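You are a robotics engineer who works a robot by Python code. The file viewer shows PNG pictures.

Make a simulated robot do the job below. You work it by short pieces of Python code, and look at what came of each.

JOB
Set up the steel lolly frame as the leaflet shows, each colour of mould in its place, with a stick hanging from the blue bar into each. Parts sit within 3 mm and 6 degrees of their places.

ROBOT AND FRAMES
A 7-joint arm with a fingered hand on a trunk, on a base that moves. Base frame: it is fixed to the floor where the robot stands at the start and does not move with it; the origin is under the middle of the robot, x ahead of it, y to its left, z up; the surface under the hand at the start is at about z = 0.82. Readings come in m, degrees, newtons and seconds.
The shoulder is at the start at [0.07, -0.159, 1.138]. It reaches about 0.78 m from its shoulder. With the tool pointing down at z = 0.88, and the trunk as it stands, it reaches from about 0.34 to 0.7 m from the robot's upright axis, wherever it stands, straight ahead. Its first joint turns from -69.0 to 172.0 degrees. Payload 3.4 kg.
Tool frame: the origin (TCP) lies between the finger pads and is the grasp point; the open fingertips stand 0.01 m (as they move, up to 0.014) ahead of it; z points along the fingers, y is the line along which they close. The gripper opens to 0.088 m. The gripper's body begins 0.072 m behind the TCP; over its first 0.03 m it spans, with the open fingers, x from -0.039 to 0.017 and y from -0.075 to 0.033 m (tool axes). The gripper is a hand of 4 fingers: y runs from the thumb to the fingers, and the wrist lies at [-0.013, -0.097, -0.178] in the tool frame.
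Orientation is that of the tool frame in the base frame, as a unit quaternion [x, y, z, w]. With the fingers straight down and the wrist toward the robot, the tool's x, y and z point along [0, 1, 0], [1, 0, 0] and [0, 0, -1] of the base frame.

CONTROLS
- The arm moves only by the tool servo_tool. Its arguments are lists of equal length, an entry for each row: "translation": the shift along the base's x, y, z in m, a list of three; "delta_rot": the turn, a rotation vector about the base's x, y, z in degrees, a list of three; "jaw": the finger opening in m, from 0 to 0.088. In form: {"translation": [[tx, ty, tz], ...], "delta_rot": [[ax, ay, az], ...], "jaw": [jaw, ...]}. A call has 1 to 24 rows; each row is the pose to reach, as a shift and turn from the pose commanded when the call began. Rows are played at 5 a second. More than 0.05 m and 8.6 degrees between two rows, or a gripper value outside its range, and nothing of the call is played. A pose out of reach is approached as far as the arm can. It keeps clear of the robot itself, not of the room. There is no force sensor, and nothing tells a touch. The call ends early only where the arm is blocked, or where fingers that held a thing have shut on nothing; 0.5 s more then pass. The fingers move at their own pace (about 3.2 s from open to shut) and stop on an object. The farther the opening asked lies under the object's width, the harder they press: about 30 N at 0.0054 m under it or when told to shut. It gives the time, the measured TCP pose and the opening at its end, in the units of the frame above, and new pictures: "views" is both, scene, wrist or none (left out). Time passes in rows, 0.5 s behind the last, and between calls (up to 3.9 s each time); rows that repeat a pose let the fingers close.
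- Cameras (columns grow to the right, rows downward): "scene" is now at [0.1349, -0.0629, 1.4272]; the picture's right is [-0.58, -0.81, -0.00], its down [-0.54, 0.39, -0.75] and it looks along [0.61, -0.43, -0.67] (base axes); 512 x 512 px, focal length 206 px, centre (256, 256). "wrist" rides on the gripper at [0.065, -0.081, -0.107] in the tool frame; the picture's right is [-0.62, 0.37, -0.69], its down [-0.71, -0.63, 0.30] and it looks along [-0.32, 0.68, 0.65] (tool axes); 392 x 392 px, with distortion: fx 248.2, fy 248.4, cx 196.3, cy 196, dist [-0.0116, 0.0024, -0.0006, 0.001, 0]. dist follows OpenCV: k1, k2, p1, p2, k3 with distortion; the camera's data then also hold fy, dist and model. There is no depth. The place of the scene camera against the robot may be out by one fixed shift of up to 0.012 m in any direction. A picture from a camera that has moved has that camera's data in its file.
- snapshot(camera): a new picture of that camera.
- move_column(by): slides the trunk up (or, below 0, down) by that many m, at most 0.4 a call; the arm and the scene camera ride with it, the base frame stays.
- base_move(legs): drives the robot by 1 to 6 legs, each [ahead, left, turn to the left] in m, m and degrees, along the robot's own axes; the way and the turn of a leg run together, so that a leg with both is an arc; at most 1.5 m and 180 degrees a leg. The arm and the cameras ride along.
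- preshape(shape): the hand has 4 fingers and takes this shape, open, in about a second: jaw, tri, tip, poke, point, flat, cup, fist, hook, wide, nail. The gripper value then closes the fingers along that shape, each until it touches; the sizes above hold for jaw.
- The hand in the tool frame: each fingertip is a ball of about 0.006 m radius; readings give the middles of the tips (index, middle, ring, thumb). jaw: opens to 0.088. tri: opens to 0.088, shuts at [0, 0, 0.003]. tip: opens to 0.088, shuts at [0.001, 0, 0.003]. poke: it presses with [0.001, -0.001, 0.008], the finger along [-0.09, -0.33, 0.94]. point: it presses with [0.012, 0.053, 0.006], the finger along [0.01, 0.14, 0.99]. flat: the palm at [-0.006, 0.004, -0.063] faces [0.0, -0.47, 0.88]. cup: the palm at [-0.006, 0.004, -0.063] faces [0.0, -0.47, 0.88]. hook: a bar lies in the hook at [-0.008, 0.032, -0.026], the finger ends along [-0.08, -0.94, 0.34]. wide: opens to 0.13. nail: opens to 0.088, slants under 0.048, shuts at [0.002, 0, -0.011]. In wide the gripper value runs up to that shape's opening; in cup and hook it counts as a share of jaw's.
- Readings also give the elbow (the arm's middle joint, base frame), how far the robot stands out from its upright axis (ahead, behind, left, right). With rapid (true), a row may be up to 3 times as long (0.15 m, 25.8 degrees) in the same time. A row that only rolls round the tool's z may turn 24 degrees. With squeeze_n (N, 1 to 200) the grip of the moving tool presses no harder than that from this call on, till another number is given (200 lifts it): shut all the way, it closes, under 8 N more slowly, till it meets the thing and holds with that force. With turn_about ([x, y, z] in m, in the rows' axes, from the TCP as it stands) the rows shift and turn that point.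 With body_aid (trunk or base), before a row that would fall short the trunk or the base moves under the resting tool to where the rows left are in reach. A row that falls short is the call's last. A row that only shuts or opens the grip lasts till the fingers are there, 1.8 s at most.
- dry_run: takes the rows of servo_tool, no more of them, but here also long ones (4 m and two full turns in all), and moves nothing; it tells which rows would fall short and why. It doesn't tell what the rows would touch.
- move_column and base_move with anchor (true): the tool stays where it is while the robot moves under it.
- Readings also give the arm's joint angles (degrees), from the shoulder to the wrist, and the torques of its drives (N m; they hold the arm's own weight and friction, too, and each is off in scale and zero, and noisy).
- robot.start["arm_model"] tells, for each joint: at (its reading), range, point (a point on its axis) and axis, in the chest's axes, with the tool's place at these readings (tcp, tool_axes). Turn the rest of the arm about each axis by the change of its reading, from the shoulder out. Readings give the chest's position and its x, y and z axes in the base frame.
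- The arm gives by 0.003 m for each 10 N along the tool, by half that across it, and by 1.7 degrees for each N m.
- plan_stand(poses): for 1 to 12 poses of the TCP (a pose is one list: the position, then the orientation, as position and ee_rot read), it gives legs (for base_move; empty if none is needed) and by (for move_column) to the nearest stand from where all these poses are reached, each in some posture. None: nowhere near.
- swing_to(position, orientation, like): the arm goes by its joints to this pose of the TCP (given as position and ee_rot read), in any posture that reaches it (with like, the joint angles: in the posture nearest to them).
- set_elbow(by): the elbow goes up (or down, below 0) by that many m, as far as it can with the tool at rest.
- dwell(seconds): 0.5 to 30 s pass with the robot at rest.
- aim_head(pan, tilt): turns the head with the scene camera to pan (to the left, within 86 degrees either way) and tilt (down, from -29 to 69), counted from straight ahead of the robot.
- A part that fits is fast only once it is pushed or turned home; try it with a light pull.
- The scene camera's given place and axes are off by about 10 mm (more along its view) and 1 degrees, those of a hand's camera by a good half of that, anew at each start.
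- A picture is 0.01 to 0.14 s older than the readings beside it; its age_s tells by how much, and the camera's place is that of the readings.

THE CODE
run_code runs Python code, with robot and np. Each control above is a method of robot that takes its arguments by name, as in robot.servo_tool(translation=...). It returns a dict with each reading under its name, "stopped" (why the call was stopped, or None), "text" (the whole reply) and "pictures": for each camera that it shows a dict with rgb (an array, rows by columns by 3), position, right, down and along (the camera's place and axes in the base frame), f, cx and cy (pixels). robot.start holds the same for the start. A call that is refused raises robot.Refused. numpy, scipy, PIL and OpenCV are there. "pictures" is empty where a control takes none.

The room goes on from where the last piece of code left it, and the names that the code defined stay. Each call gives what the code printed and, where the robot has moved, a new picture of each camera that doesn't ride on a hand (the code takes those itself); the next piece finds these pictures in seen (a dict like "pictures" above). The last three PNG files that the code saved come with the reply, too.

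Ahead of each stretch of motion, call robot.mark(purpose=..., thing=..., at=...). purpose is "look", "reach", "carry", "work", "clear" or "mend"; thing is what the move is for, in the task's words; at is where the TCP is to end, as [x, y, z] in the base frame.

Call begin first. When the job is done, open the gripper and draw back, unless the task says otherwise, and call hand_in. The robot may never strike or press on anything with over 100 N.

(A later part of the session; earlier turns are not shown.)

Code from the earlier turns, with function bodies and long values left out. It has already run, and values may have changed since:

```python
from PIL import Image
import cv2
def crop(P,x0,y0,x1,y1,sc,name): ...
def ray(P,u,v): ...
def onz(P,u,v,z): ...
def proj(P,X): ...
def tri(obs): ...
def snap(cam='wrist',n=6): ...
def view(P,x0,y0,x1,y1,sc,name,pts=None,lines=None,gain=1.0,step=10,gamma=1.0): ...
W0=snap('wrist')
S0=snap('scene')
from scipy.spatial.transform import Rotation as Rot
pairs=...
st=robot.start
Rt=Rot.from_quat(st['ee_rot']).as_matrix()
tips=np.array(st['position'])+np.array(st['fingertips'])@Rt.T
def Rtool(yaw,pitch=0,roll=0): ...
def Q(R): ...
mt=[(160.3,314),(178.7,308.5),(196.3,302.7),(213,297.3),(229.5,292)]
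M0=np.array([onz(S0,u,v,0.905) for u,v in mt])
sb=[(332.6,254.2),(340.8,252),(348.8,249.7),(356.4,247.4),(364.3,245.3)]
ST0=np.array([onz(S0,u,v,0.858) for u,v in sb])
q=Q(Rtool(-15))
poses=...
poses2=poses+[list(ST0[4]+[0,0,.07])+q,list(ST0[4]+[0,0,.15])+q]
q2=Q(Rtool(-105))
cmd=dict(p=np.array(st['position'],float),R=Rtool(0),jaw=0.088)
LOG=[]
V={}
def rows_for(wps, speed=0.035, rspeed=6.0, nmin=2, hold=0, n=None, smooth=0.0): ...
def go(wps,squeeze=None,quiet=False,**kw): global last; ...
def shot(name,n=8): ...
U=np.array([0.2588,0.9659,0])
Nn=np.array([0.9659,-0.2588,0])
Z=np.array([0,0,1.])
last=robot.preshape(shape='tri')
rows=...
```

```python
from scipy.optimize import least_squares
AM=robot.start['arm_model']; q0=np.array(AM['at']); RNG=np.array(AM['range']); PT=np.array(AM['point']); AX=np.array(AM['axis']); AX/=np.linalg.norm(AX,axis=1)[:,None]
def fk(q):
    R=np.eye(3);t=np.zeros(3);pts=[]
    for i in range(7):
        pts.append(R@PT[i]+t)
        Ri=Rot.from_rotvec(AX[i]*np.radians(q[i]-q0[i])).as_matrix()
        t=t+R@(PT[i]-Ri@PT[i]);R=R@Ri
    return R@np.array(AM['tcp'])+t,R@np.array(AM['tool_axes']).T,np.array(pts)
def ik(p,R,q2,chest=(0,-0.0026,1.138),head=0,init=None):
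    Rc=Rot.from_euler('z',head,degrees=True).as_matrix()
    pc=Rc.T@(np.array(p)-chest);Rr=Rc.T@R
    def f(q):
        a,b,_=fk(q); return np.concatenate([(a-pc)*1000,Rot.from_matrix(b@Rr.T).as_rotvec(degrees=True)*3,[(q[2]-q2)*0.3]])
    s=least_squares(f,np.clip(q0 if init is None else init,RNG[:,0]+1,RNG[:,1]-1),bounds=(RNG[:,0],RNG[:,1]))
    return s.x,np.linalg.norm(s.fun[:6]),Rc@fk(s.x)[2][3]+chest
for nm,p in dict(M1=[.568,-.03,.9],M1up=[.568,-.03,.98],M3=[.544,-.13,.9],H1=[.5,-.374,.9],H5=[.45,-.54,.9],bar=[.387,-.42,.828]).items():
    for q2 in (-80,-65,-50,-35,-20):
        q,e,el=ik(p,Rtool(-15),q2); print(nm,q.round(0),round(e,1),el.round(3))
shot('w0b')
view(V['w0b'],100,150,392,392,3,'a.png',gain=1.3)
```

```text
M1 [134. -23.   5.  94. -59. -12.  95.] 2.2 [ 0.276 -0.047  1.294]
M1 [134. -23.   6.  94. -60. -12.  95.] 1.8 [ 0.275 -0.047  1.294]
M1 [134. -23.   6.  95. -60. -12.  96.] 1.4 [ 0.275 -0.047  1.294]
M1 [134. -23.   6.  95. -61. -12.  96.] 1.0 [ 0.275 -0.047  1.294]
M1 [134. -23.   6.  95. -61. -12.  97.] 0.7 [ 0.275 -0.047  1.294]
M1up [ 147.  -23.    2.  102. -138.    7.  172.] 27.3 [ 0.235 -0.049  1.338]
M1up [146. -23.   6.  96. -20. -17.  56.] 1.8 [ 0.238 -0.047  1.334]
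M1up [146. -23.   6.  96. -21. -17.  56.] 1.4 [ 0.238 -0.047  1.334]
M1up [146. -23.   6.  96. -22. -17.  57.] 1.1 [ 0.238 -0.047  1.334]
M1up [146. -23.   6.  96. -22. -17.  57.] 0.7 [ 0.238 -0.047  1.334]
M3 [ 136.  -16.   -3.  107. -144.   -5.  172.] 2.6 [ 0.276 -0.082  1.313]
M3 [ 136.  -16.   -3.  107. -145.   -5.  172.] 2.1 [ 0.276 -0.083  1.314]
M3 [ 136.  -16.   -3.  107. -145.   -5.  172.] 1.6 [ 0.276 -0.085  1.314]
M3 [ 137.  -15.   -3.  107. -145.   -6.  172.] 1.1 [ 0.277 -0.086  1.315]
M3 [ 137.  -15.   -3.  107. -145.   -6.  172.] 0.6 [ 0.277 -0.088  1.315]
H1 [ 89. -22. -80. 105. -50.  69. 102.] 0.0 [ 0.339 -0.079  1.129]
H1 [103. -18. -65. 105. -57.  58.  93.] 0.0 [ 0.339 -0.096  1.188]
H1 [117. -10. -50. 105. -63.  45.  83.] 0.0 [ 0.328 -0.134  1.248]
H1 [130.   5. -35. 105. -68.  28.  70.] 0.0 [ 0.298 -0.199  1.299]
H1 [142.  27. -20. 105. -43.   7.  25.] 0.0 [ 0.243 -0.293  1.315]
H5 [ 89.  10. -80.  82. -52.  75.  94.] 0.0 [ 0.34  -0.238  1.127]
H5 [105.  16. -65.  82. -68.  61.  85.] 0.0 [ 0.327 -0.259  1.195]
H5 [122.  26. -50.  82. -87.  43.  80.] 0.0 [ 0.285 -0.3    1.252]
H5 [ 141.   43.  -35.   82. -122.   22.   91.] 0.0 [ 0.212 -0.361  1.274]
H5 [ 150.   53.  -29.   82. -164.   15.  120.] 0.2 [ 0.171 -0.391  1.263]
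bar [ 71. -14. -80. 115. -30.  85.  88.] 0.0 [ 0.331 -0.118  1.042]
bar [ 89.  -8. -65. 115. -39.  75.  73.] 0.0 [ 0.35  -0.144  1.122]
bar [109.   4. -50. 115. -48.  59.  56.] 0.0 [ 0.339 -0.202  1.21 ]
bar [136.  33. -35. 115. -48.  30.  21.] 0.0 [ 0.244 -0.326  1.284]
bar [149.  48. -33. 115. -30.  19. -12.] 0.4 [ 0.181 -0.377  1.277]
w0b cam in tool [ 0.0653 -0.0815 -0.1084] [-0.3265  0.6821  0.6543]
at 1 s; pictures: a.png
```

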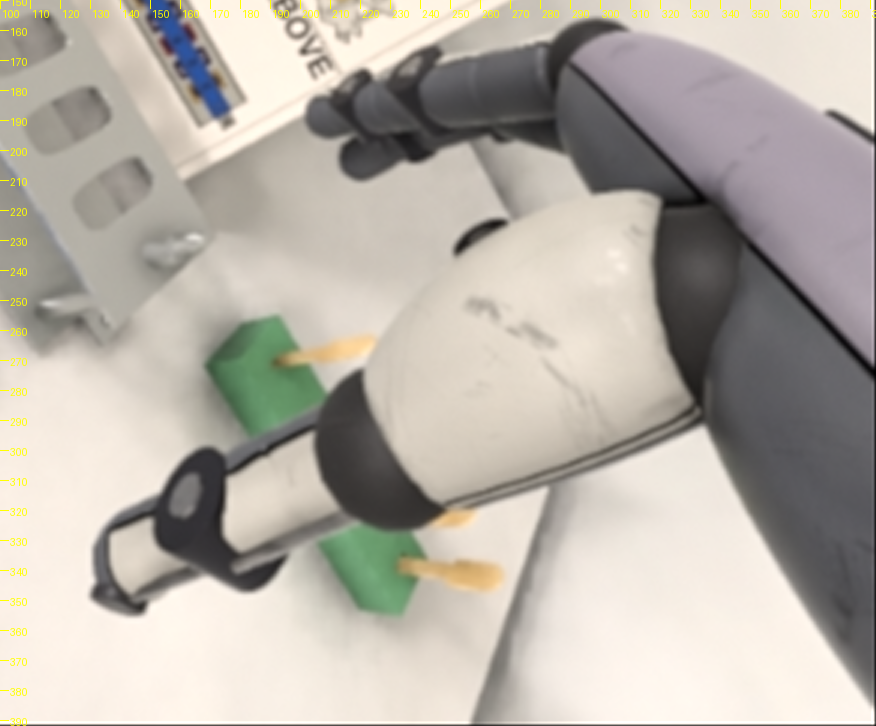

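```python
def swivel(pts):
    s,e,w=pts[1],pts[3],pts[5];a=(w-s)/np.linalg.norm(w-s);up=Z-a*(a@Z);up/=np.linalg.norm(up);rt=np.cross(a,up)
    return np.degrees(np.arctan2((e-s)@rt,(e-s)@up))
print(swivel(fk(q0)[2]))
def ik(p,R,sw,chest=(0,-0.0026,1.138),head=0,init=None):
    Rc=Rot.from_euler('z',head,degrees=True).as_matrix()
    pc=Rc.T@(np.array(p)-chest);Rr=Rc.T@R
    def f(q):
        a,b,pts=fk(q); return np.concatenate([(a-pc)*1000,Rot.from_matrix(b@Rr.T).as_rotvec(degrees=True)*3,[(swivel(pts)-sw)*0.1]])
    s=least_squares(f,np.clip(q0 if init is None else init,RNG[:,0]+1,RNG[:,1]-1),bounds=(RNG[:,0],RNG[:,1]))
    return s.x,np.linalg.norm(s.fun),Rc@fk(s.x)[2][3]+chest
for nm,p in dict(start=[.3276,-.519,1.094],M1=[.568,-.03,.9],M1up=[.568,-.03,.98],M3=[.544,-.13,.9],H1=[.5,-.374,.9],H1up=[.5,-.374,1.0],H5=[.45,-.54,.9],H5up=[.45,-.54,1.0],bar=[.387,-.42,.828]).items():
    for sw in (0,20,45,70,90):
        out=[]
        for init in (q0,[90,60,20,90,60,50,-60],[90,60,20,90,-100,-50,90]):
            q,e,el=ik(p,Rtool(-15),sw,init=np.array(init,float)); out.append((q.round(0).astype(int).tolist(),round(e,1)))
        print(nm,sw,out)
```

```text
-8.000708696656885
start 0 [([170, 16, -65, 102, -134, 44, 100], np.float64(0.3)), ([83, 117, 118, 104, 93, 74, -172], np.float64(14.6)), ([20, 147, 128, 102, -18, -36, -33], np.float64(3.8))]
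start 20 [([170, 16, -65, 102, -134, 44, 100], np.float64(2.3)), ([85, 116, 118, 104, 93, 75, -172], np.float64(13.3)), ([20, 147, 128, 102, -18, -36, -33], np.float64(1.8))]
start 45 [([170, 16, -65, 102, -134, 44, 100], np.float64(4.8)), ([87, 116, 116, 104, 92, 76, -172], np.float64(12.0)), ([25, 144, 129, 102, -29, -38, -25], np.float64(0.0))]
start 70 [([170, 16, -65, 102, -134, 44, 100], np.float64(7.3)), ([89, 115, 115, 104, 91, 77, -172], np.float64(10.9)), ([46, 131, 130, 102, -59, -51, -6], np.float64(0.0))]
start 90 [([170, 16, -65, 102, -134, 44, 100], np.float64(9.3)), ([91, 115, 114, 104, 91, 77, -172], np.float64(10.5)), ([67, 121, 125, 102, -76, -65, 1], np.float64(0.0))]
M1 0 [([132, -15, 13, 95, -79, -20, 107], np.float64(0.0)), ([132, -15, 13, 95, 101, 20, -73], np.float64(0.0)), ([132, -15, 13, 95, -79, -20, 107], np.float64(0.0))]
M1 20 [([127, -1, 26, 95, -95, -35, 109], np.float64(0.0)), ([127, -1, 26, 95, 85, 35, -71], np.float64(0.0)), ([127, -1, 26, 95, -95, -35, 109], np.float64(0.0))]
M1 45 [([116, 15, 44, 95, -108, -52, 104], np.float64(0.0)), ([116, 15, 44, 95, 72, 52, -76], np.float64(0.0)), ([116, 15, 44, 95, -108, -52, 104], np.float64(0.0))]
M1 70 [([100, 26, 66, 95, -122, -69, 95], np.float64(0.0)), ([100, 26, 66, 95, 58, 69, -85], np.float64(0.0)), ([100, 26, 66, 95, -122, -69, 95], np.float64(0.0))]
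M1 90 [([84, 29, 87, 95, -133, -80, 86], np.float64(0.0)), ([84, 29, 87, 95, 47, 80, -94], np.float64(0.0)), ([84, 29, 87, 95, -133, -80, 86], np.float64(0.0))]
M1up 0 [([143, -12, 16, 96, -56, -24, 82], np.float64(0.0)), ([143, -12, 16, 96, 124, 24, -98], np.float64(0.0)), ([143, -12, 16, 96, -56, -24, 82], np.float64(0.0))]
M1up 20 [([138, 2, 28, 96, -79, -38, 93], np.float64(0.0)), ([138, 2, 28, 96, 101, 38, -87], np.float64(0.0)), ([138, 2, 28, 96, -79, -38, 93], np.float64(0.0))]
M1up 45 [([126, 17, 47, 96, -97, -56, 94], np.float64(0.0)), ([126, 17, 47, 96, 83, 56, -86], np.float64(0.0)), ([126, 17, 47, 96, -97, -56, 94], np.float64(0.0))]
M1up 70 [([109, 27, 70, 96, -112, -73, 89], np.float64(0.0)), ([109, 27, 70, 96, 68, 73, -91], np.float64(0.0)), ([109, 27, 70, 96, -112, -73, 89], np.float64(0.0))]
M1up 90 [([92, 30, 91, 96, -125, -86, 82], np.float64(0.0)), ([92, 30, 91, 96, 55, 86, -98], np.float64(0.0)), ([92, 30, 91, 96, -125, -86, 82], np.float64(0.0))]
M3 0 [([136, -4, 5, 108, -116, -14, 134], np.float64(0.0)), ([136, -4, 5, 108, 64, 14, -46], np.float64(0.0)), ([136, -4, 5, 108, -116, -14, 134], np.float64(0.0))]
M3 20 [([133, 12, 16, 108, -112, -29, 117], np.float64(0.0)), ([133, 12, 16, 108, 68, 29, -63], np.float64(0.0)), ([133, 12, 16, 108, -112, -29, 117], np.float64(0.0))]
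M3 45 [([124, 30, 34, 108, -117, -47, 103], np.float64(0.0)), ([124, 30, 34, 108, 63, 47, -77], np.float64(0.0)), ([124, 30, 34, 108, -117, -47, 103], np.float64(0.0))]
M3 70 [([105, 44, 60, 108, -125, -64, 91], np.float64(0.0)), ([105, 44, 60, 108, 55, 64, -89], np.float64(0.0)), ([105, 44, 60, 108, -125, -64, 91], np.float64(0.0))]
M3 90 [([82, 49, 89, 108, -134, -76, 80], np.float64(0.0)), ([82, 49, 89, 108, 46, 76, -100], np.float64(0.0)), ([82, 49, 89, 108, -134, -76, 80], np.float64(0.0))]
H1 0 [([139, 22, -23, 105, -59, 11, 46], np.float64(0.0)), ([139, 22, -23, 105, -59, 11, 46], np.float64(0.0)), ([144, 33, -16, 105, -164, -5, 140], np.float64(1.5))]
H1 20 [([145, 37, -14, 105, 43, 7, -69], np.float64(0.0)), ([145, 37, -14, 105, 43, 7, -69], np.float64(0.0)), ([145, 37, -14, 105, -137, -7, 111], np.float64(0.0))]
H1 45 [([150, 57, -2, 105, 68, 24, -112], np.float64(0.0)), ([150, 57, -2, 105, 68, 24, -112], np.float64(0.0)), ([150, 57, -2, 105, -112, -24, 68], np.float64(0.0))]
H1 70 [([142, 77, 20, 105, 64, 42, -126], np.float64(0.0)), ([142, 77, 20, 105, 64, 42, -126], np.float64(0.0)), ([142, 77, 20, 105, -116, -42, 54], np.float64(0.0))]
H1 90 [([41, 83, 132, 105, 58, 55, -136], np.float64(0.0)), ([41, 83, 132, 105, 58, 55, -136], np.float64(0.0)), ([41, 83, 132, 105, -122, -55, 44], np.float64(0.0))]
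H1up 0 [([154, 15, -28, 106, -131, 13, 119], np.float64(0.0)), ([160, 28, -20, 106, 150, 10, -172], np.float64(1.7)), ([154, 15, -28, 106, 49, -13, -61], np.float64(0.0))]
H1up 20 [([157, 21, -24, 106, -164, 9, 147], np.float64(1.2)), ([161, 30, -19, 106, 138, 12, -162], np.float64(0.0)), ([161, 30, -19, 106, -42, -12, 18], np.float64(0.0))]
H1up 45 [([157, 21, -24, 106, -164, 9, 147], np.float64(3.7)), ([167, 50, -8, 106, 98, 29, -136], np.float64(0.0)), ([167, 50, -8, 106, -82, -29, 44], np.float64(0.0))]
H1up 70 [([157, 21, -24, 106, -164, 9, 147], np.float64(6.2)), ([167, 70, 7, 106, 82, 49, -136], np.float64(0.0)), ([167, 70, 7, 106, -98, -49, 44], np.float64(0.0))]
H1up 90 [([157, 21, -24, 106, -164, 9, 147], np.float64(8.2)), ([127, 85, 58, 106, 72, 64, -140], np.float64(0.0)), ([127, 85, 58, 106, -108, -64, 40], np.float64(0.0))]
H5 0 [([139, 41, -36, 82, -117, 24, 88], np.float64(0.0)), ([11, 99, 147, 84, 96, 33, -172], np.float64(7.9)), ([11, 99, 147, 83, -80, -33, 4], np.float64(6.9))]
H5 20 [([149, 52, -29, 82, -159, 15, 116], np.float64(0.0)), ([12, 99, 147, 84, 96, 33, -172], np.float64(6.3)), ([12, 99, 147, 83, -81, -33, 4], np.float64(4.9))]
H5 45 [([150, 53, -29, 82, -164, 15, 120], np.float64(2.3)), ([21, 97, 140, 84, 93, 35, -172], np.float64(4.6)), ([12, 99, 147, 83, -81, -34, 4], np.float64(2.4))]
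H5 70 [([150, 53, -29, 83, -164, 15, 120], np.float64(4.8)), ([38, 95, 126, 84, 91, 38, -172], np.float64(3.7)), ([15, 98, 145, 83, -82, -35, 4], np.float64(0.0))]
H5 90 [([150, 53, -29, 83, -164, 15, 120], np.float64(6.8)), ([59, 95, 107, 84, 88, 40, -172], np.float64(3.9)), ([139, 97, 36, 82, -97, -47, 4], np.float64(0.0))]
H5up 0 [([151, 32, -44, 83, -135, 31, 108], np.float64(0.0)), ([29, 102, 147, 86, 95, 50, -172], np.float64(10.4)), ([29, 101, 147, 84, -82, -50, 3], np.float64(8.1))]
H5up 20 [([159, 41, -37, 83, -164, 26, 127], np.float64(0.4)), ([30, 101, 146, 86, 94, 50, -172], np.float64(9.0)), ([29, 101, 147, 84, -82, -51, 4], np.float64(6.1))]
H5up 45 [([160, 41, -37, 83, -164, 26, 127], np.float64(2.9)), ([35, 100, 143, 85, 93, 52, -172], np.float64(7.5)), ([29, 101, 147, 83, -82, -51, 4], np.float64(3.7))]
H5up 70 [([160, 41, -37, 83, -164, 26, 127], np.float64(5.4)), ([41, 99, 139, 85, 91, 53, -172], np.float64(6.5)), ([30, 100, 147, 83, -83, -51, 4], np.float64(1.2))]
H5up 90 [([160, 41, -37, 83, -164, 26, 127], np.float64(7.4)), ([47, 98, 134, 85, 90, 55, -172], np.float64(6.3)), ([56, 96, 127, 83, -89, -57, 4], np.float64(0.0))]
bar 0 [([139, 37, -34, 115, -46, 27, 15], np.float64(0.0)), ([-41, 143, 146, 115, -46, 27, 15], np.float64(0.0)), ([-12, 117, 143, 115, -164, -16, 107], np.float64(3.8))]
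bar 20 [([152, 51, -33, 115, -24, 17, -21], np.float64(0.0)), ([-28, 129, 147, 115, -23, 17, -23], np.float64(0.1)), ([-12, 117, 143, 115, -164, -16, 107], np.float64(1.8))]
bar 45 [([170, 65, -38, 115, 20, 17, -78], np.float64(0.6)), ([-2, 112, 137, 115, 30, 19, -92], np.float64(0.0)), ([-2, 112, 137, 115, -150, -19, 88], np.float64(0.0))]
bar 70 [([170, 65, -38, 115, 20, 17, -78], np.float64(3.1)), ([70, 103, 81, 115, 50, 32, -129], np.float64(0.0)), ([70, 103, 81, 115, -130, -32, 51], np.float64(0.0))]
bar 90 [([170, 65, -38, 115, 20, 17, -78], np.float64(5.1)), ([121, 112, 42, 115, 51, 45, -146], np.float64(0.0)), ([121, 112, 42, 115, -129, -45, 34], np.float64(0.0))]
at 1 s; pictures: none, as the robot has not moved
```

```python
print('base corner',onz(S0,265,452,0.2),onz(S0,265,452,0.3),'leg',onz(S0,350,357,0),onz(S0,175,438,0),'wall floor',onz(S0,338,325,0),onz(S0,378,378,0))
for X in (onz(S0,350,357,0),onz(S0,338,325,0),onz(S0,378,378,0),onz(S0,428,282,.82),onz(S0,336,205,.82)): print('u,n',X@U,X@Nn)
for b,h,cz in [((0.035,-0.055),-15,1.138),((0.035,-0.055),-15,1.19),((0.045,-0.06),-22,1.19)]:
  print(b,h,cz)
  for nm,p in dict(way=[.40,-.40,1.02],M1=[.568,-.03,.9],M1up=[.568,-.03,.98],M5=[.521,-.233,.9],H1=[.5,-.374,.9],H5=[.45,-.54,.9],H5up=[.45,-.54,1.0],bar=[.387,-.42,.828]).items():
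    out=[]
    for sw in (40,55,70):
        q,e,el=ik(p,Rtool(-15),sw,chest=(b[0],b[1],cz),head=h,init=np.array([124,30,34,108,-117,-47,103.])); out.append((q.round(0).astype(int).tolist(),round(float(e),1)))
    print('  ',nm,out)
```

```text
base corner [ 0.1954 -0.1517  0.2   ] [ 0.1904 -0.1444  0.3   ] leg [ 0.2429 -0.9125  0.    ] [0.5209 0.1853 0.    ] wall floor [ 0.4403 -1.0399 -0.    ] [ 0.0627 -0.9458  0.    ]
u,n -0.8185285071788578 0.470722467288324
u,n -0.8904988868779224 0.6944600547141523
u,n -0.897344875918457 0.3053586798051941
u,n -0.8348078426299904 0.40917639276138246
u,n -0.8872352138074484 1.0537119858960464
(0.035, -0.055) -15 1.138
   way [([170, 76, 17, 129, -103, -60, 50], 4.0), ([170, 76, 17, 129, -103, -61, 50], 2.5), ([170, 76, 17, 129, -103, -61, 50], 1.0)]
   M1 [([116, -12, 50, 84, -100, -52, 103], 0.0), ([107, -6, 60, 84, -109, -62, 100], 0.0), ([98, -1, 70, 84, -119, -71, 96], 0.0)]
   M1up [([124, -8, 56, 85, -90, -56, 94], 0.0), ([115, -3, 66, 85, -101, -66, 93], 0.0), ([105, 1, 77, 85, -111, -76, 90], 0.0)]
   M5 [([126, 21, 35, 112, -120, -41, 106], 0.0), ([117, 30, 47, 112, -122, -51, 97], 0.0), ([104, 38, 62, 112, -127, -62, 89], 0.0)]
   H1 [([133, 38, 19, 111, -122, -27, 89], 0.0), ([126, 49, 33, 111, -121, -38, 77], 0.0), ([112, 58, 52, 111, -123, -48, 68], 0.0)]
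   H5 [([142, 53, 1, 96, -76, -13, 24], 0.0), ([140, 64, 13, 96, -90, -24, 28], 0.0), ([127, 74, 34, 96, -99, -35, 27], 0.0)]
   H5up [([159, 47, -5, 97, -50, -23, 4], 0.0), ([159, 58, 5, 97, -71, -33, 16], 0.0), ([154, 69, 19, 97, -84, -44, 19], 0.0)]
   bar [([138, 54, -1, 124, -163, -28, 112], 0.0), ([137, 67, 7, 124, -150, -33, 88], 0.0), ([123, 80, 27, 124, -143, -40, 70], 0.0)]
(0.035, -0.055) -15 1.19
   way [([168, 43, -6, 131, -112, -24, 76], 0.0), ([169, 57, -1, 131, -110, -36, 66], 0.0), ([168, 71, 6, 131, -112, -49, 59], 0.0)]
   M1 [([109, -14, 46, 81, -105, -50, 108], 0.0), ([101, -8, 56, 81, -115, -59, 104], 0.0), ([92, -3, 66, 81, -124, -67, 99], 0.0)]
   M1up [([119, -10, 53, 85, -96, -54, 100], 0.0), ([110, -5, 62, 85, -106, -63, 98], 0.0), ([101, -1, 73, 85, -116, -73, 94], 0.0)]
   M5 [([118, 19, 34, 109, -130, -41, 114], 0.0), ([109, 28, 46, 109, -131, -50, 103], 0.0), ([97, 36, 60, 109, -135, -59, 93], 0.0)]
   H1 [([123, 38, 21, 108, -136, -28, 101], 0.0), ([115, 49, 35, 108, -132, -36, 85], 0.0), ([101, 57, 56, 108, -132, -45, 73], 0.0)]
   H5 [([131, 55, 7, 93, -96, -10, 42], 0.0), ([125, 66, 22, 93, -101, -21, 36], 0.0), ([105, 75, 51, 93, -106, -31, 30], 0.0)]
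   H5up [([151, 50, -3, 98, -62, -18, 13], 0.0), ([151, 61, 7, 98, -81, -28, 22], 0.0), ([143, 72, 24, 98, -92, -39, 23], 0.0)]
   bar [([118, 65, 17, 118, -164, -32, 100], 1.2), ([115, 68, 21, 118, -162, -33, 95], 0.0), ([86, 79, 56, 118, -154, -38, 75], 0.0)]
(0.045, -0.06) -22 1.19
   way [([159, 40, 7, 129, -112, -25, 77], 0.0), ([155, 54, 16, 129, -111, -37, 68], 0.0), ([144, 67, 32, 129, -112, -50, 61], 0.0)]
   M1 [([108, -23, 48, 76, -103, -50, 105], 0.0), ([100, -17, 57, 76, -113, -58, 101], 0.0), ([92, -13, 67, 76, -123, -66, 97], 0.0)]
   M1up [([119, -18, 56, 81, -95, -54, 98], 0.0), ([110, -13, 65, 81, -105, -63, 96], 0.0), ([100, -10, 74, 81, -115, -72, 92], 0.0)]
   M5 [([116, 11, 38, 106, -128, -41, 112], 0.0), ([107, 19, 49, 106, -130, -50, 102], 0.0), ([96, 26, 62, 106, -133, -59, 92], 0.0)]
   H1 [([119, 30, 27, 106, -134, -28, 100], 0.0), ([111, 40, 41, 106, -130, -37, 85], 0.0), ([98, 48, 59, 106, -131, -46, 73], 0.0)]
   H5 [([123, 48, 16, 92, -98, -11, 45], 0.0), ([116, 58, 32, 92, -102, -21, 38], 0.0), ([99, 66, 57, 92, -107, -31, 32], 0.0)]
   H5up [([143, 45, 8, 97, -64, -18, 16], 0.0), ([138, 56, 22, 97, -82, -28, 24], 0.0), ([126, 66, 42, 97, -93, -39, 25], 0.0)]
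   bar [([112, 55, 24, 117, -164, -33, 104], 1.0), ([108, 59, 29, 117, -161, -34, 96], 0.0), ([88, 69, 55, 117, -153, -39, 77], 0.0)]
at 1 s; pictures: none, as the robot has not moved
```

```python
robot.mark(purpose='reach',thing='yellow mould',at=[0.544,-0.131,0.9])
last=robot.base_move(legs=[[0.04,-0.05,-15]],anchor=True); print(last['text'])
S1=snap('scene'); print({k:v for k,v in S1.items() if k!='rgb'})
shot('w1')
view(V['w1'],0,60,190,300,5,'a.png',gain=1.3)
ch=np.array(last['chest position']); ca=np.array(last['chest axes']); hd=np.degrees(np.arctan2(ca[0,1],ca[0,0]))
qa=np.array(last['joint angles'])
qb,e,el=ik([.42,-.41,1.01],Rtool(-14),52,chest=ch,head=hd,init=np.array([150,55,15,120,-115,-42,65.])); print(qb,e,el)
for a in np.linspace(0,1,9):
    p,R,_=fk(qa+a*(qb-qa)); print(ca.T@p+ch,(ca.T@R)[:,2])
```

```text
time_s: 3.9
position: [0.3255, -0.5184, 1.0961]
ee_rot: [0.707, 0.707, -0.002, -0.001]
opening: 0.0865
shape: tri
fingertips: [[0.0076, 0.0494, 0.0016], [-0.007, 0.0504, 0.0036], [-0.0214, -0.0056, -0.0465], [0.0004, -0.0497, 0.0013]]
joint angles: [164.9, 2.4, -50.2, 110.1, -124.2, 54.1, 84.1]
joint torques: [6.4, -3.42, -0.37, -4.7, 0.36, 0.19, 0.06]
elbow: [0.1372, -0.2815, 1.401]
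trunk travel left (down, up): [-0.76, 0.08]
robot x, y, heading: [0.0316, -0.0555, -15.0]
stands out: [0.47, 0.235, 0.255, 0.454]
chest position: [0.0323, -0.0551, 1.1361]
chest axes: [[0.9656, -0.26, -0.0001], [0.26, 0.9656, 0.0015], [-0.0003, -0.0014, 1.0]]
head pan, tilt: [-35.5, 41.6]
{'position': array([ 0.147 , -0.1488,  1.4271]), 'right': array([-0.7719, -0.6357, -0.0011]), 'down': array([-0.4222,  0.514 , -0.7466]), 'along': array([ 0.4752, -0.5759, -0.6652]), 'f': 205.8, 'cx': 256.0, 'cy': 256.0, 'age_s': 0.023, 'noise': np.float64(0.6631287778541547)}
w1 cam in tool [ 0.065  -0.08   -0.1064] [-0.3248  0.6824  0.6549]
[170.      53.0214   4.374  123.7602 -93.2001 -36.3388  52.0281] 0.1916853394720829 [ 0.057  -0.454   1.2996]
[ 0.3264 -0.5166  1.095 ] [-0.005  -0.0033 -1.    ]
[ 0.3546 -0.519   1.066 ] [ 0.0604 -0.0254 -0.9979]
[ 0.3796 -0.5149  1.0421] [ 0.108  -0.0424 -0.9933]
[ 0.4003 -0.5054  1.0235] [ 0.1352 -0.0535 -0.9894]
[ 0.416  -0.4912  1.0101] [ 0.1417 -0.0573 -0.9883]
[ 0.4261 -0.4734  1.0021] [ 0.1287 -0.0528 -0.9903]
[ 0.4303 -0.453   0.9995] [ 0.0987 -0.0401 -0.9943]
[ 0.4284 -0.4313  1.0021] [ 0.0547 -0.021  -0.9983]
[ 0.4201 -0.4098  1.0096] [ 0.0001  0.0013 -1.    ]
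at 4 s; pictures: scene, a.png
```

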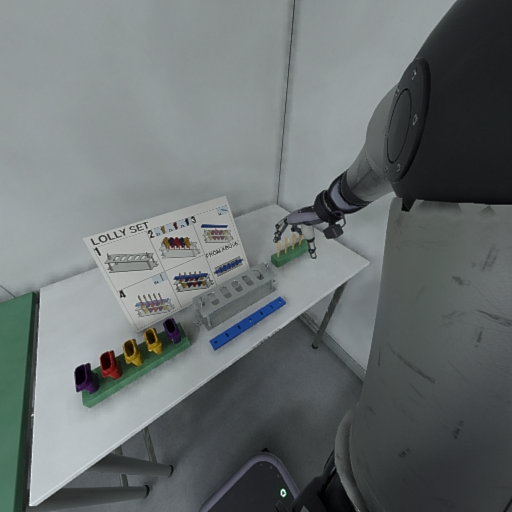

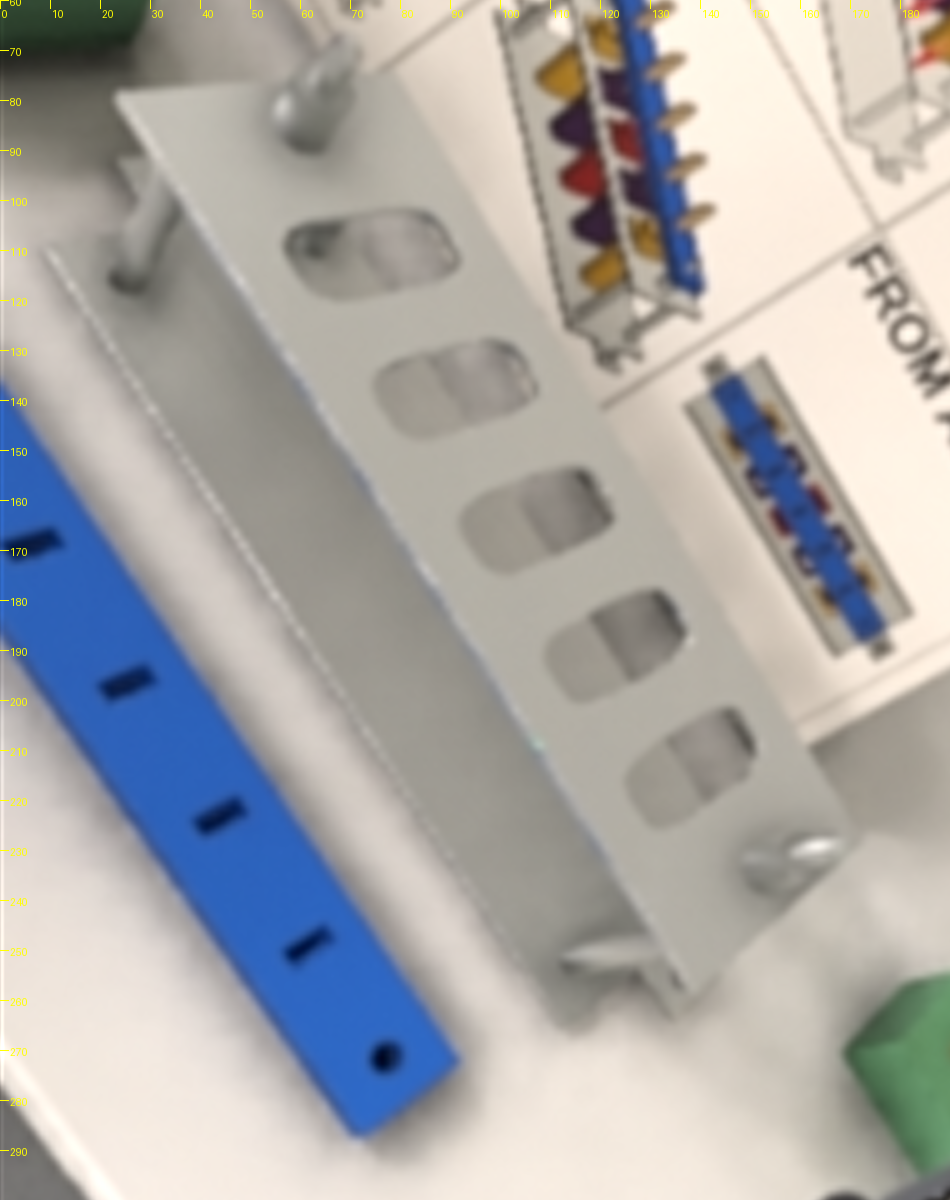

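```python
def swing(p,R,like):
    global last
    last=robot.swing_to(position=list(map(float,p)),orientation=Q(R),like=list(map(float,like)))
    cmd.update(p=np.array(p,float),R=R); LOG.append((dict(cmd),last)); print(last['text'])
pw=[.435,-.41,0.995]
qb,e,el=ik(pw,Rtool(-14.5),55,chest=ch,head=hd,init=np.array([150,55,15,120,-115,-42,65.])); print(qb,e,el)
swing(pw,Rtool(-14.5),qb)
shot('w2')
view(V['w2'],0,0,392,392,3,'a.png',gain=1.3,step=20)
rows,_=rows_for([([0.48,-0.26,0.99],Rtool(-14),0.075),([0.53,-0.125,0.98],Rtool(-14),0.075),([0.544,-0.13,0.9],Rtool(-14),0.075),([0.568,-0.03,0.98],Rtool(-14),0.075),([0.568,-0.03,0.9],Rtool(-14),0.075)],n=24)
print(robot.dry_run(**rows)['text'])
```

```text
[162.4663  54.4255   9.7882 121.3269 -97.8529 -37.2267  55.6151] 2.636610205236702e-13 [ 0.0752 -0.4615  1.2876]
time_s: 6.8
position: [0.4356, -0.4109, 0.996]
ee_rot: [0.792, 0.611, -0.001, 0.001]
opening: 0.0865
shape: tri
fingertips: [[0.0076, 0.0494, 0.0016], [-0.007, 0.0504, 0.0036], [-0.0214, -0.0056, -0.0465], [0.0004, -0.0497, 0.0013]]
joint angles: [163.0, 51.2, 7.8, 121.6, -97.6, -34.6, 57.4]
joint torques: [7.51, -6.05, 5.74, -2.3, -0.07, 0.25, 0.12]
elbow: [0.0783, -0.4551, 1.3002]
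trunk travel left (down, up): [-0.76, 0.08]
robot x, y, heading: [0.0316, -0.0555, -15.0]
stands out: [0.545, 0.235, 0.255, 0.453]
chest position: [0.0325, -0.0552, 1.1361]
chest axes: [[0.9656, -0.26, -0.0003], [0.26, 0.9656, 0.0015], [-0.0001, -0.0015, 1.0]]
head pan, tilt: [-35.5, 41.6]
w2 cam in tool [ 0.0643 -0.0809 -0.1044] [-0.3248  0.6849  0.6522]
every row is in reach
fingertips at the last pose, as now bent (base frame): [[0.617, -0.035, 0.898], [0.615, -0.049, 0.897], [0.557, -0.049, 0.947], [0.519, -0.018, 0.899]]
at 7 s; pictures: scene, a.png
```

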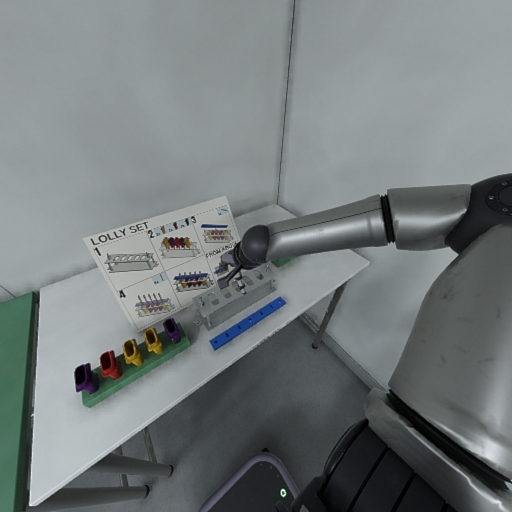

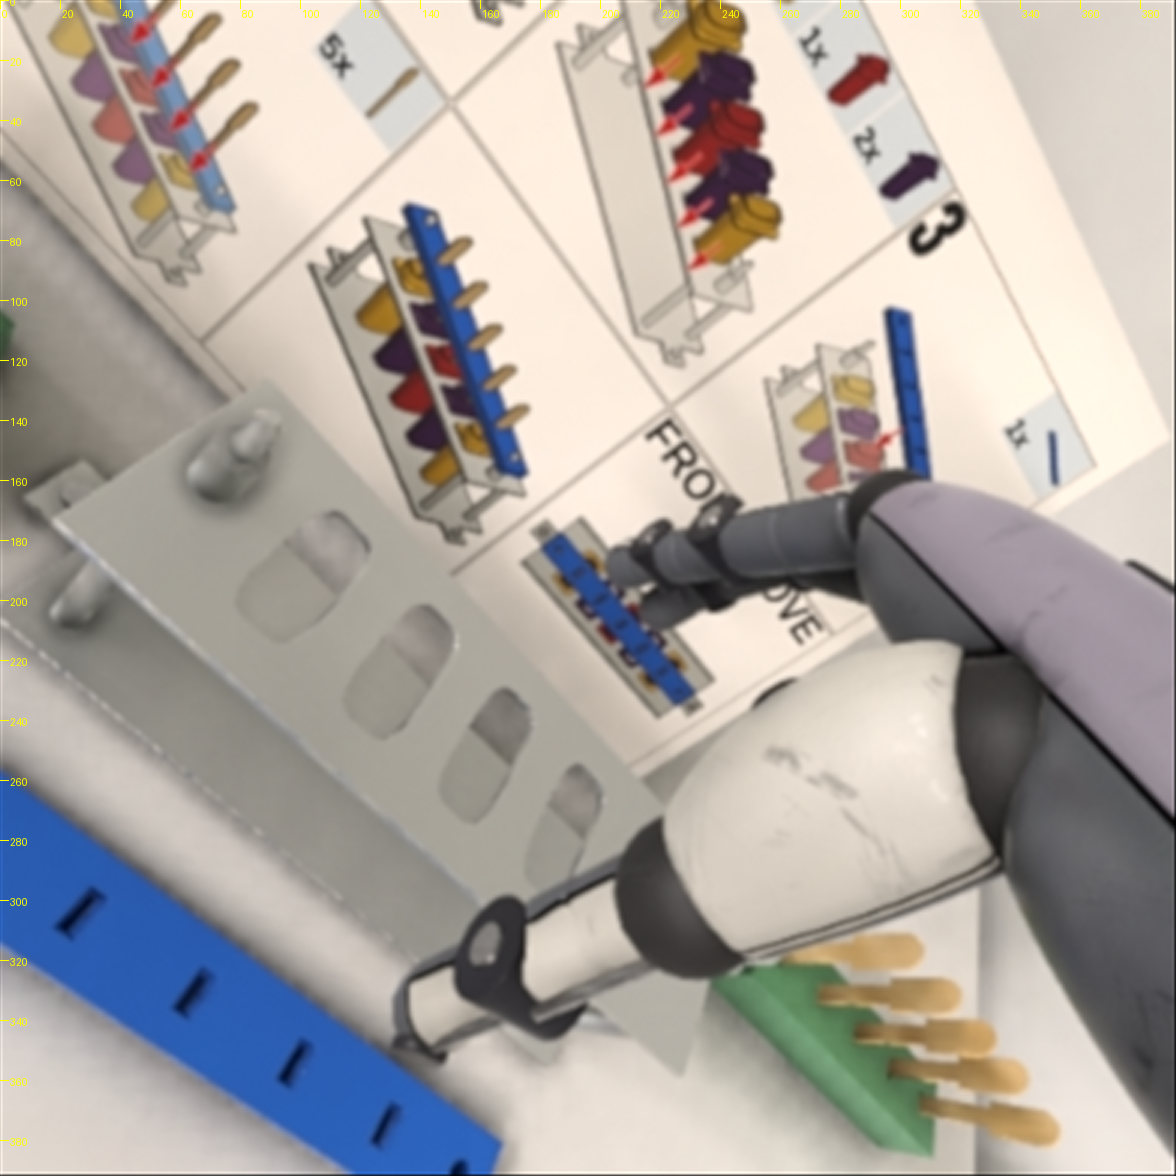

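```python
go([([0.475,-0.27,0.985],Rtool(-14),0.08)])
shot('w3')
go([([0.525,-0.12,0.965],Rtool(-13.5),0.072)])
shot('w4')
view(V['w3'],0,0,392,392,3,'a.png',gain=1.3,step=20)
view(V['w4'],0,0,392,392,3,'b.png',gain=1.3,step=20)
print(V['w3']['r']['fingertips'],V['w4']['r']['fingertips'],last['chest position'],last['chest axes'])
```

```text
t 8.7 n 6 pos [0.4754, -0.2695, 0.9868] err mm [0.4 0.5 1.8] rot [-0.16  0.02  0.03] open 0.081 stopped None
   q [146.7, 30.5, 30.0, 123.4, -104.7, -39.1, 89.5] tau [8.79, -0.78, 4.57, -3.14, -0.19, 0.15, 0.02]
w3 cam in tool [ 0.0641 -0.0808 -0.1059] [-0.3212  0.684   0.655 ]
t 10.8 n 7 pos [0.5267, -0.1184, 0.9658] err mm [1.7 1.6 0.8] rot [-0.23  0.11  0.1 ] open 0.0703 stopped None
   q [133.8, 4.5, 45.8, 106.7, -96.8, -45.4, 100.8] tau [10.89, 3.48, 4.08, -2.81, -0.4, 0.09, 0.07]
w4 cam in tool [ 0.0636 -0.0819 -0.1073] [-0.3231  0.6828  0.6553]
[[0.006, 0.0458, 0.0041], [-0.0075, 0.0463, 0.0031], [-0.0214, -0.0056, -0.0465], [0.0003, -0.0474, 0.0019]] [[0.0068, 0.0427, 0.0032], [-0.0068, 0.0414, 0.0026], [-0.021, -0.006, -0.0455], [0.0001, -0.043, 0.0022]] [0.0337, -0.0534, 1.1363] [[0.9656, -0.2599, -0.0006], [0.2599, 0.9656, 0.0005], [0.0005, -0.0007, 1.0]]
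at 11 s; pictures: scene, a.png, b.png
```

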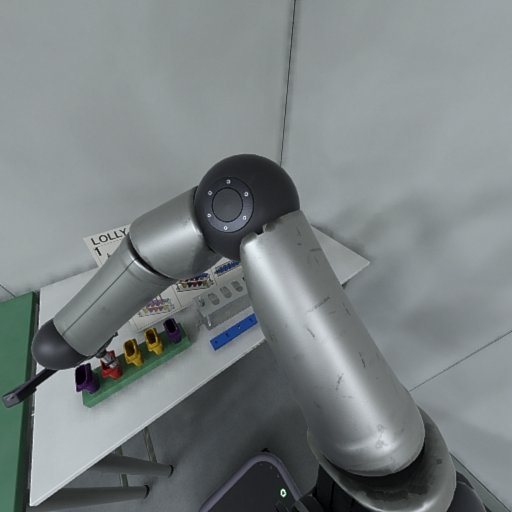

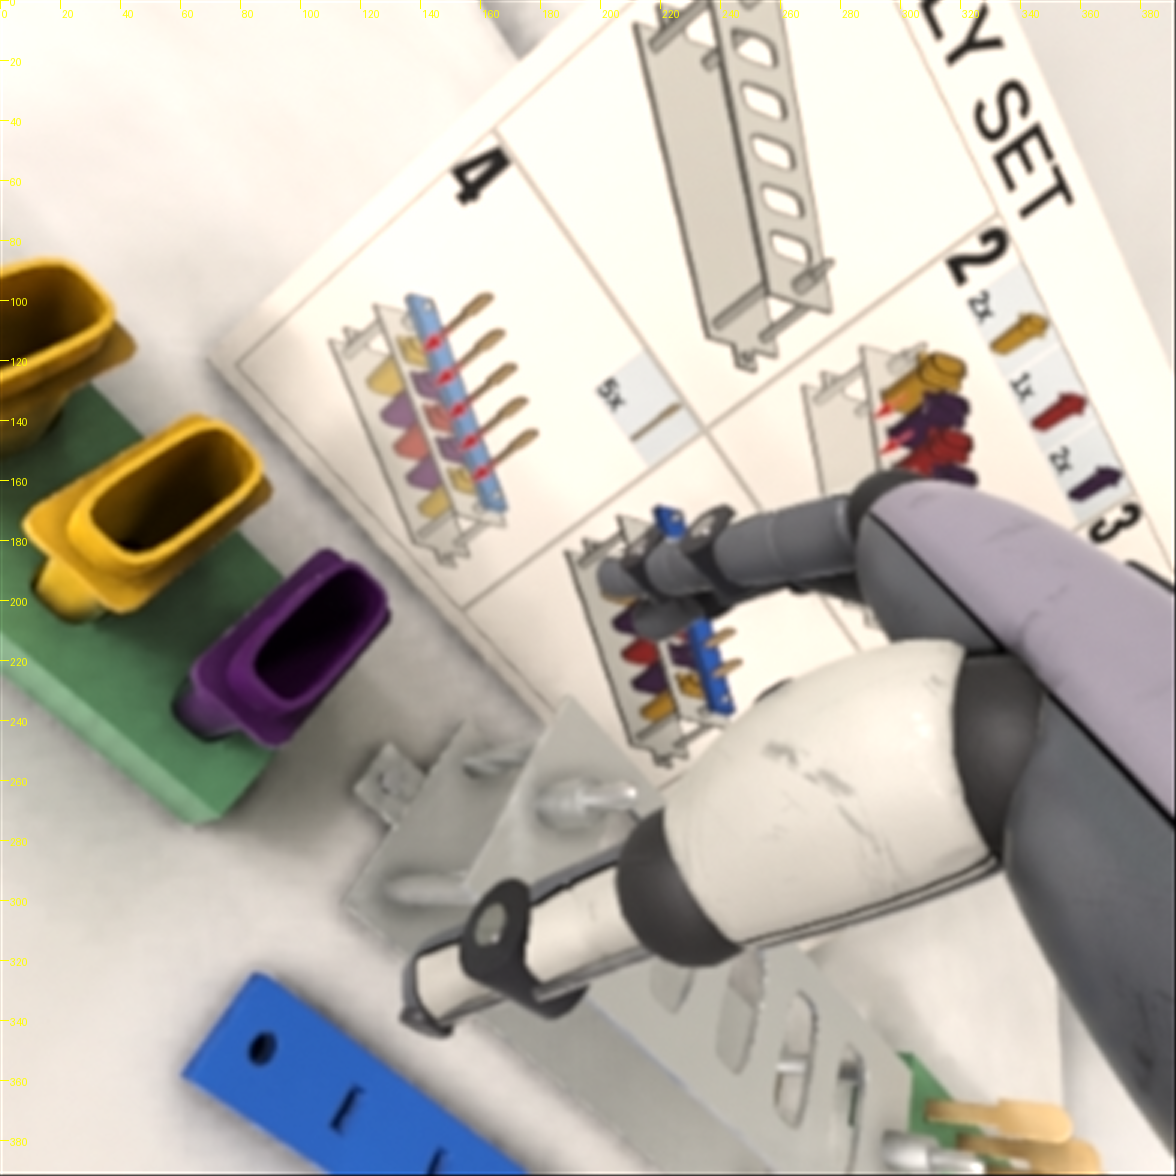

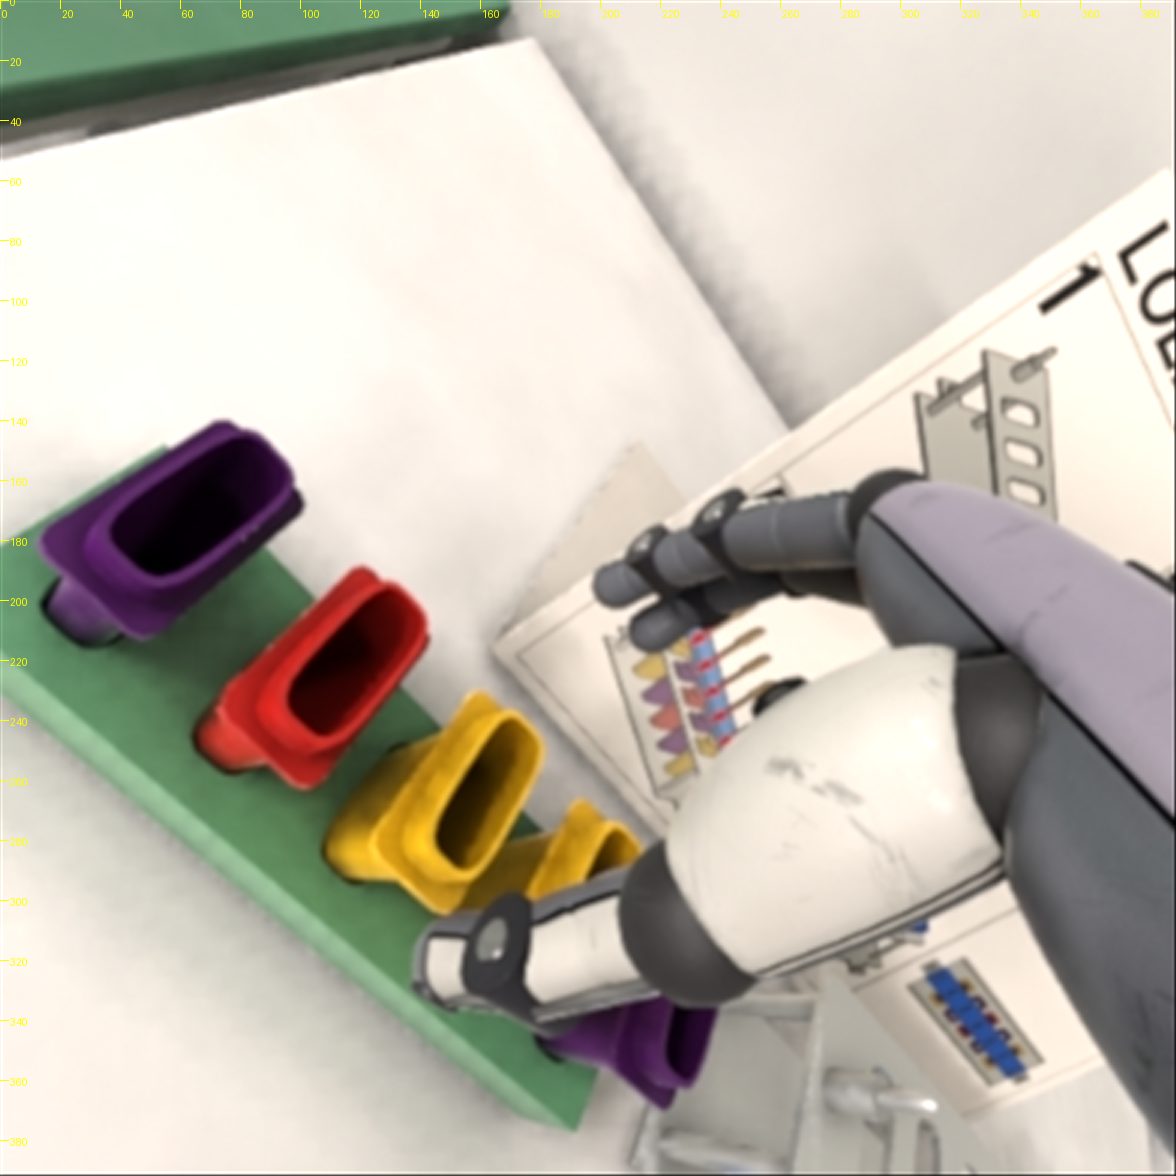

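```python
A=tri([(V['w2'],150.3,34),(V['w3'],234,143.3),(V['w0'],135,32.5)]);B=tri([(V['w2'],222.7,134.3),(V['w0'],174.5,106)]);C=tri([(V['w2'],67.3,113.3),(V['w3'],154.7,202.3)]);D=tri([(V['w3'],78.5,121.5),(V['w4'],171.5,218.5)])
print(A,B,C,D,sep='\n')
ex=B[0]-A[0];ex[2]=0;ex/=np.linalg.norm(ex);ey=C[0]-A[0];ey-=ex*(ex@ey);ey/=np.linalg.norm(ey);print(ex,ey)
LO=A[0]-ex*0.17-ey*0.2
res=0.0007
def rect(P,O,ex,ey,w,h,res):
    a,b=np.meshgrid(np.arange(int(w/res))*res,np.arange(int(h/res))*res)
    X=O+a.reshape(-1,1)*ex+b.reshape(-1,1)*ey
    uv=proj(P,X).reshape(a.shape+(2,)).astype(np.float32)
    bad=(((X-P['position'])@P['along'])<0.02).reshape(a.shape); uv[bad]=-10
    return cv2.remap(P['rgb'].astype(np.float32),uv[...,0],uv[...,1],cv2.INTER_CUBIC),uv
ims=[rect(V[k],LO,ex,ey,0.48,0.37,res)[0] for k in ('w0','w2','w3','w4')]
Image.fromarray(np.clip(np.vstack([np.hstack(ims[:2]),np.hstack(ims[2:])]),0,255).astype(np.uint8)).save('a.png')
```

```text
(array([ 0.6546, -0.3313,  0.9462]), [array([ 0.01, -0.02]), array([ 1.61, -1.6 ]), array([-1.21,  1.19])])
(array([ 0.6156, -0.4586,  0.9483]), [array([ 0.13, -0.14]), array([-0.08,  0.12])])
(array([ 0.5903, -0.3135,  0.8327]), [array([-0.29,  0.21]), array([ 0.22, -0.21])])
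(array([ 0.6214, -0.1833,  0.8329]), [array([-0.55,  0.47]), array([ 0.5 , -0.44])])
[-0.2927 -0.9562  0.    ] [-0.4841  0.1482 -0.8624]
at 11 s; pictures: a.png
```

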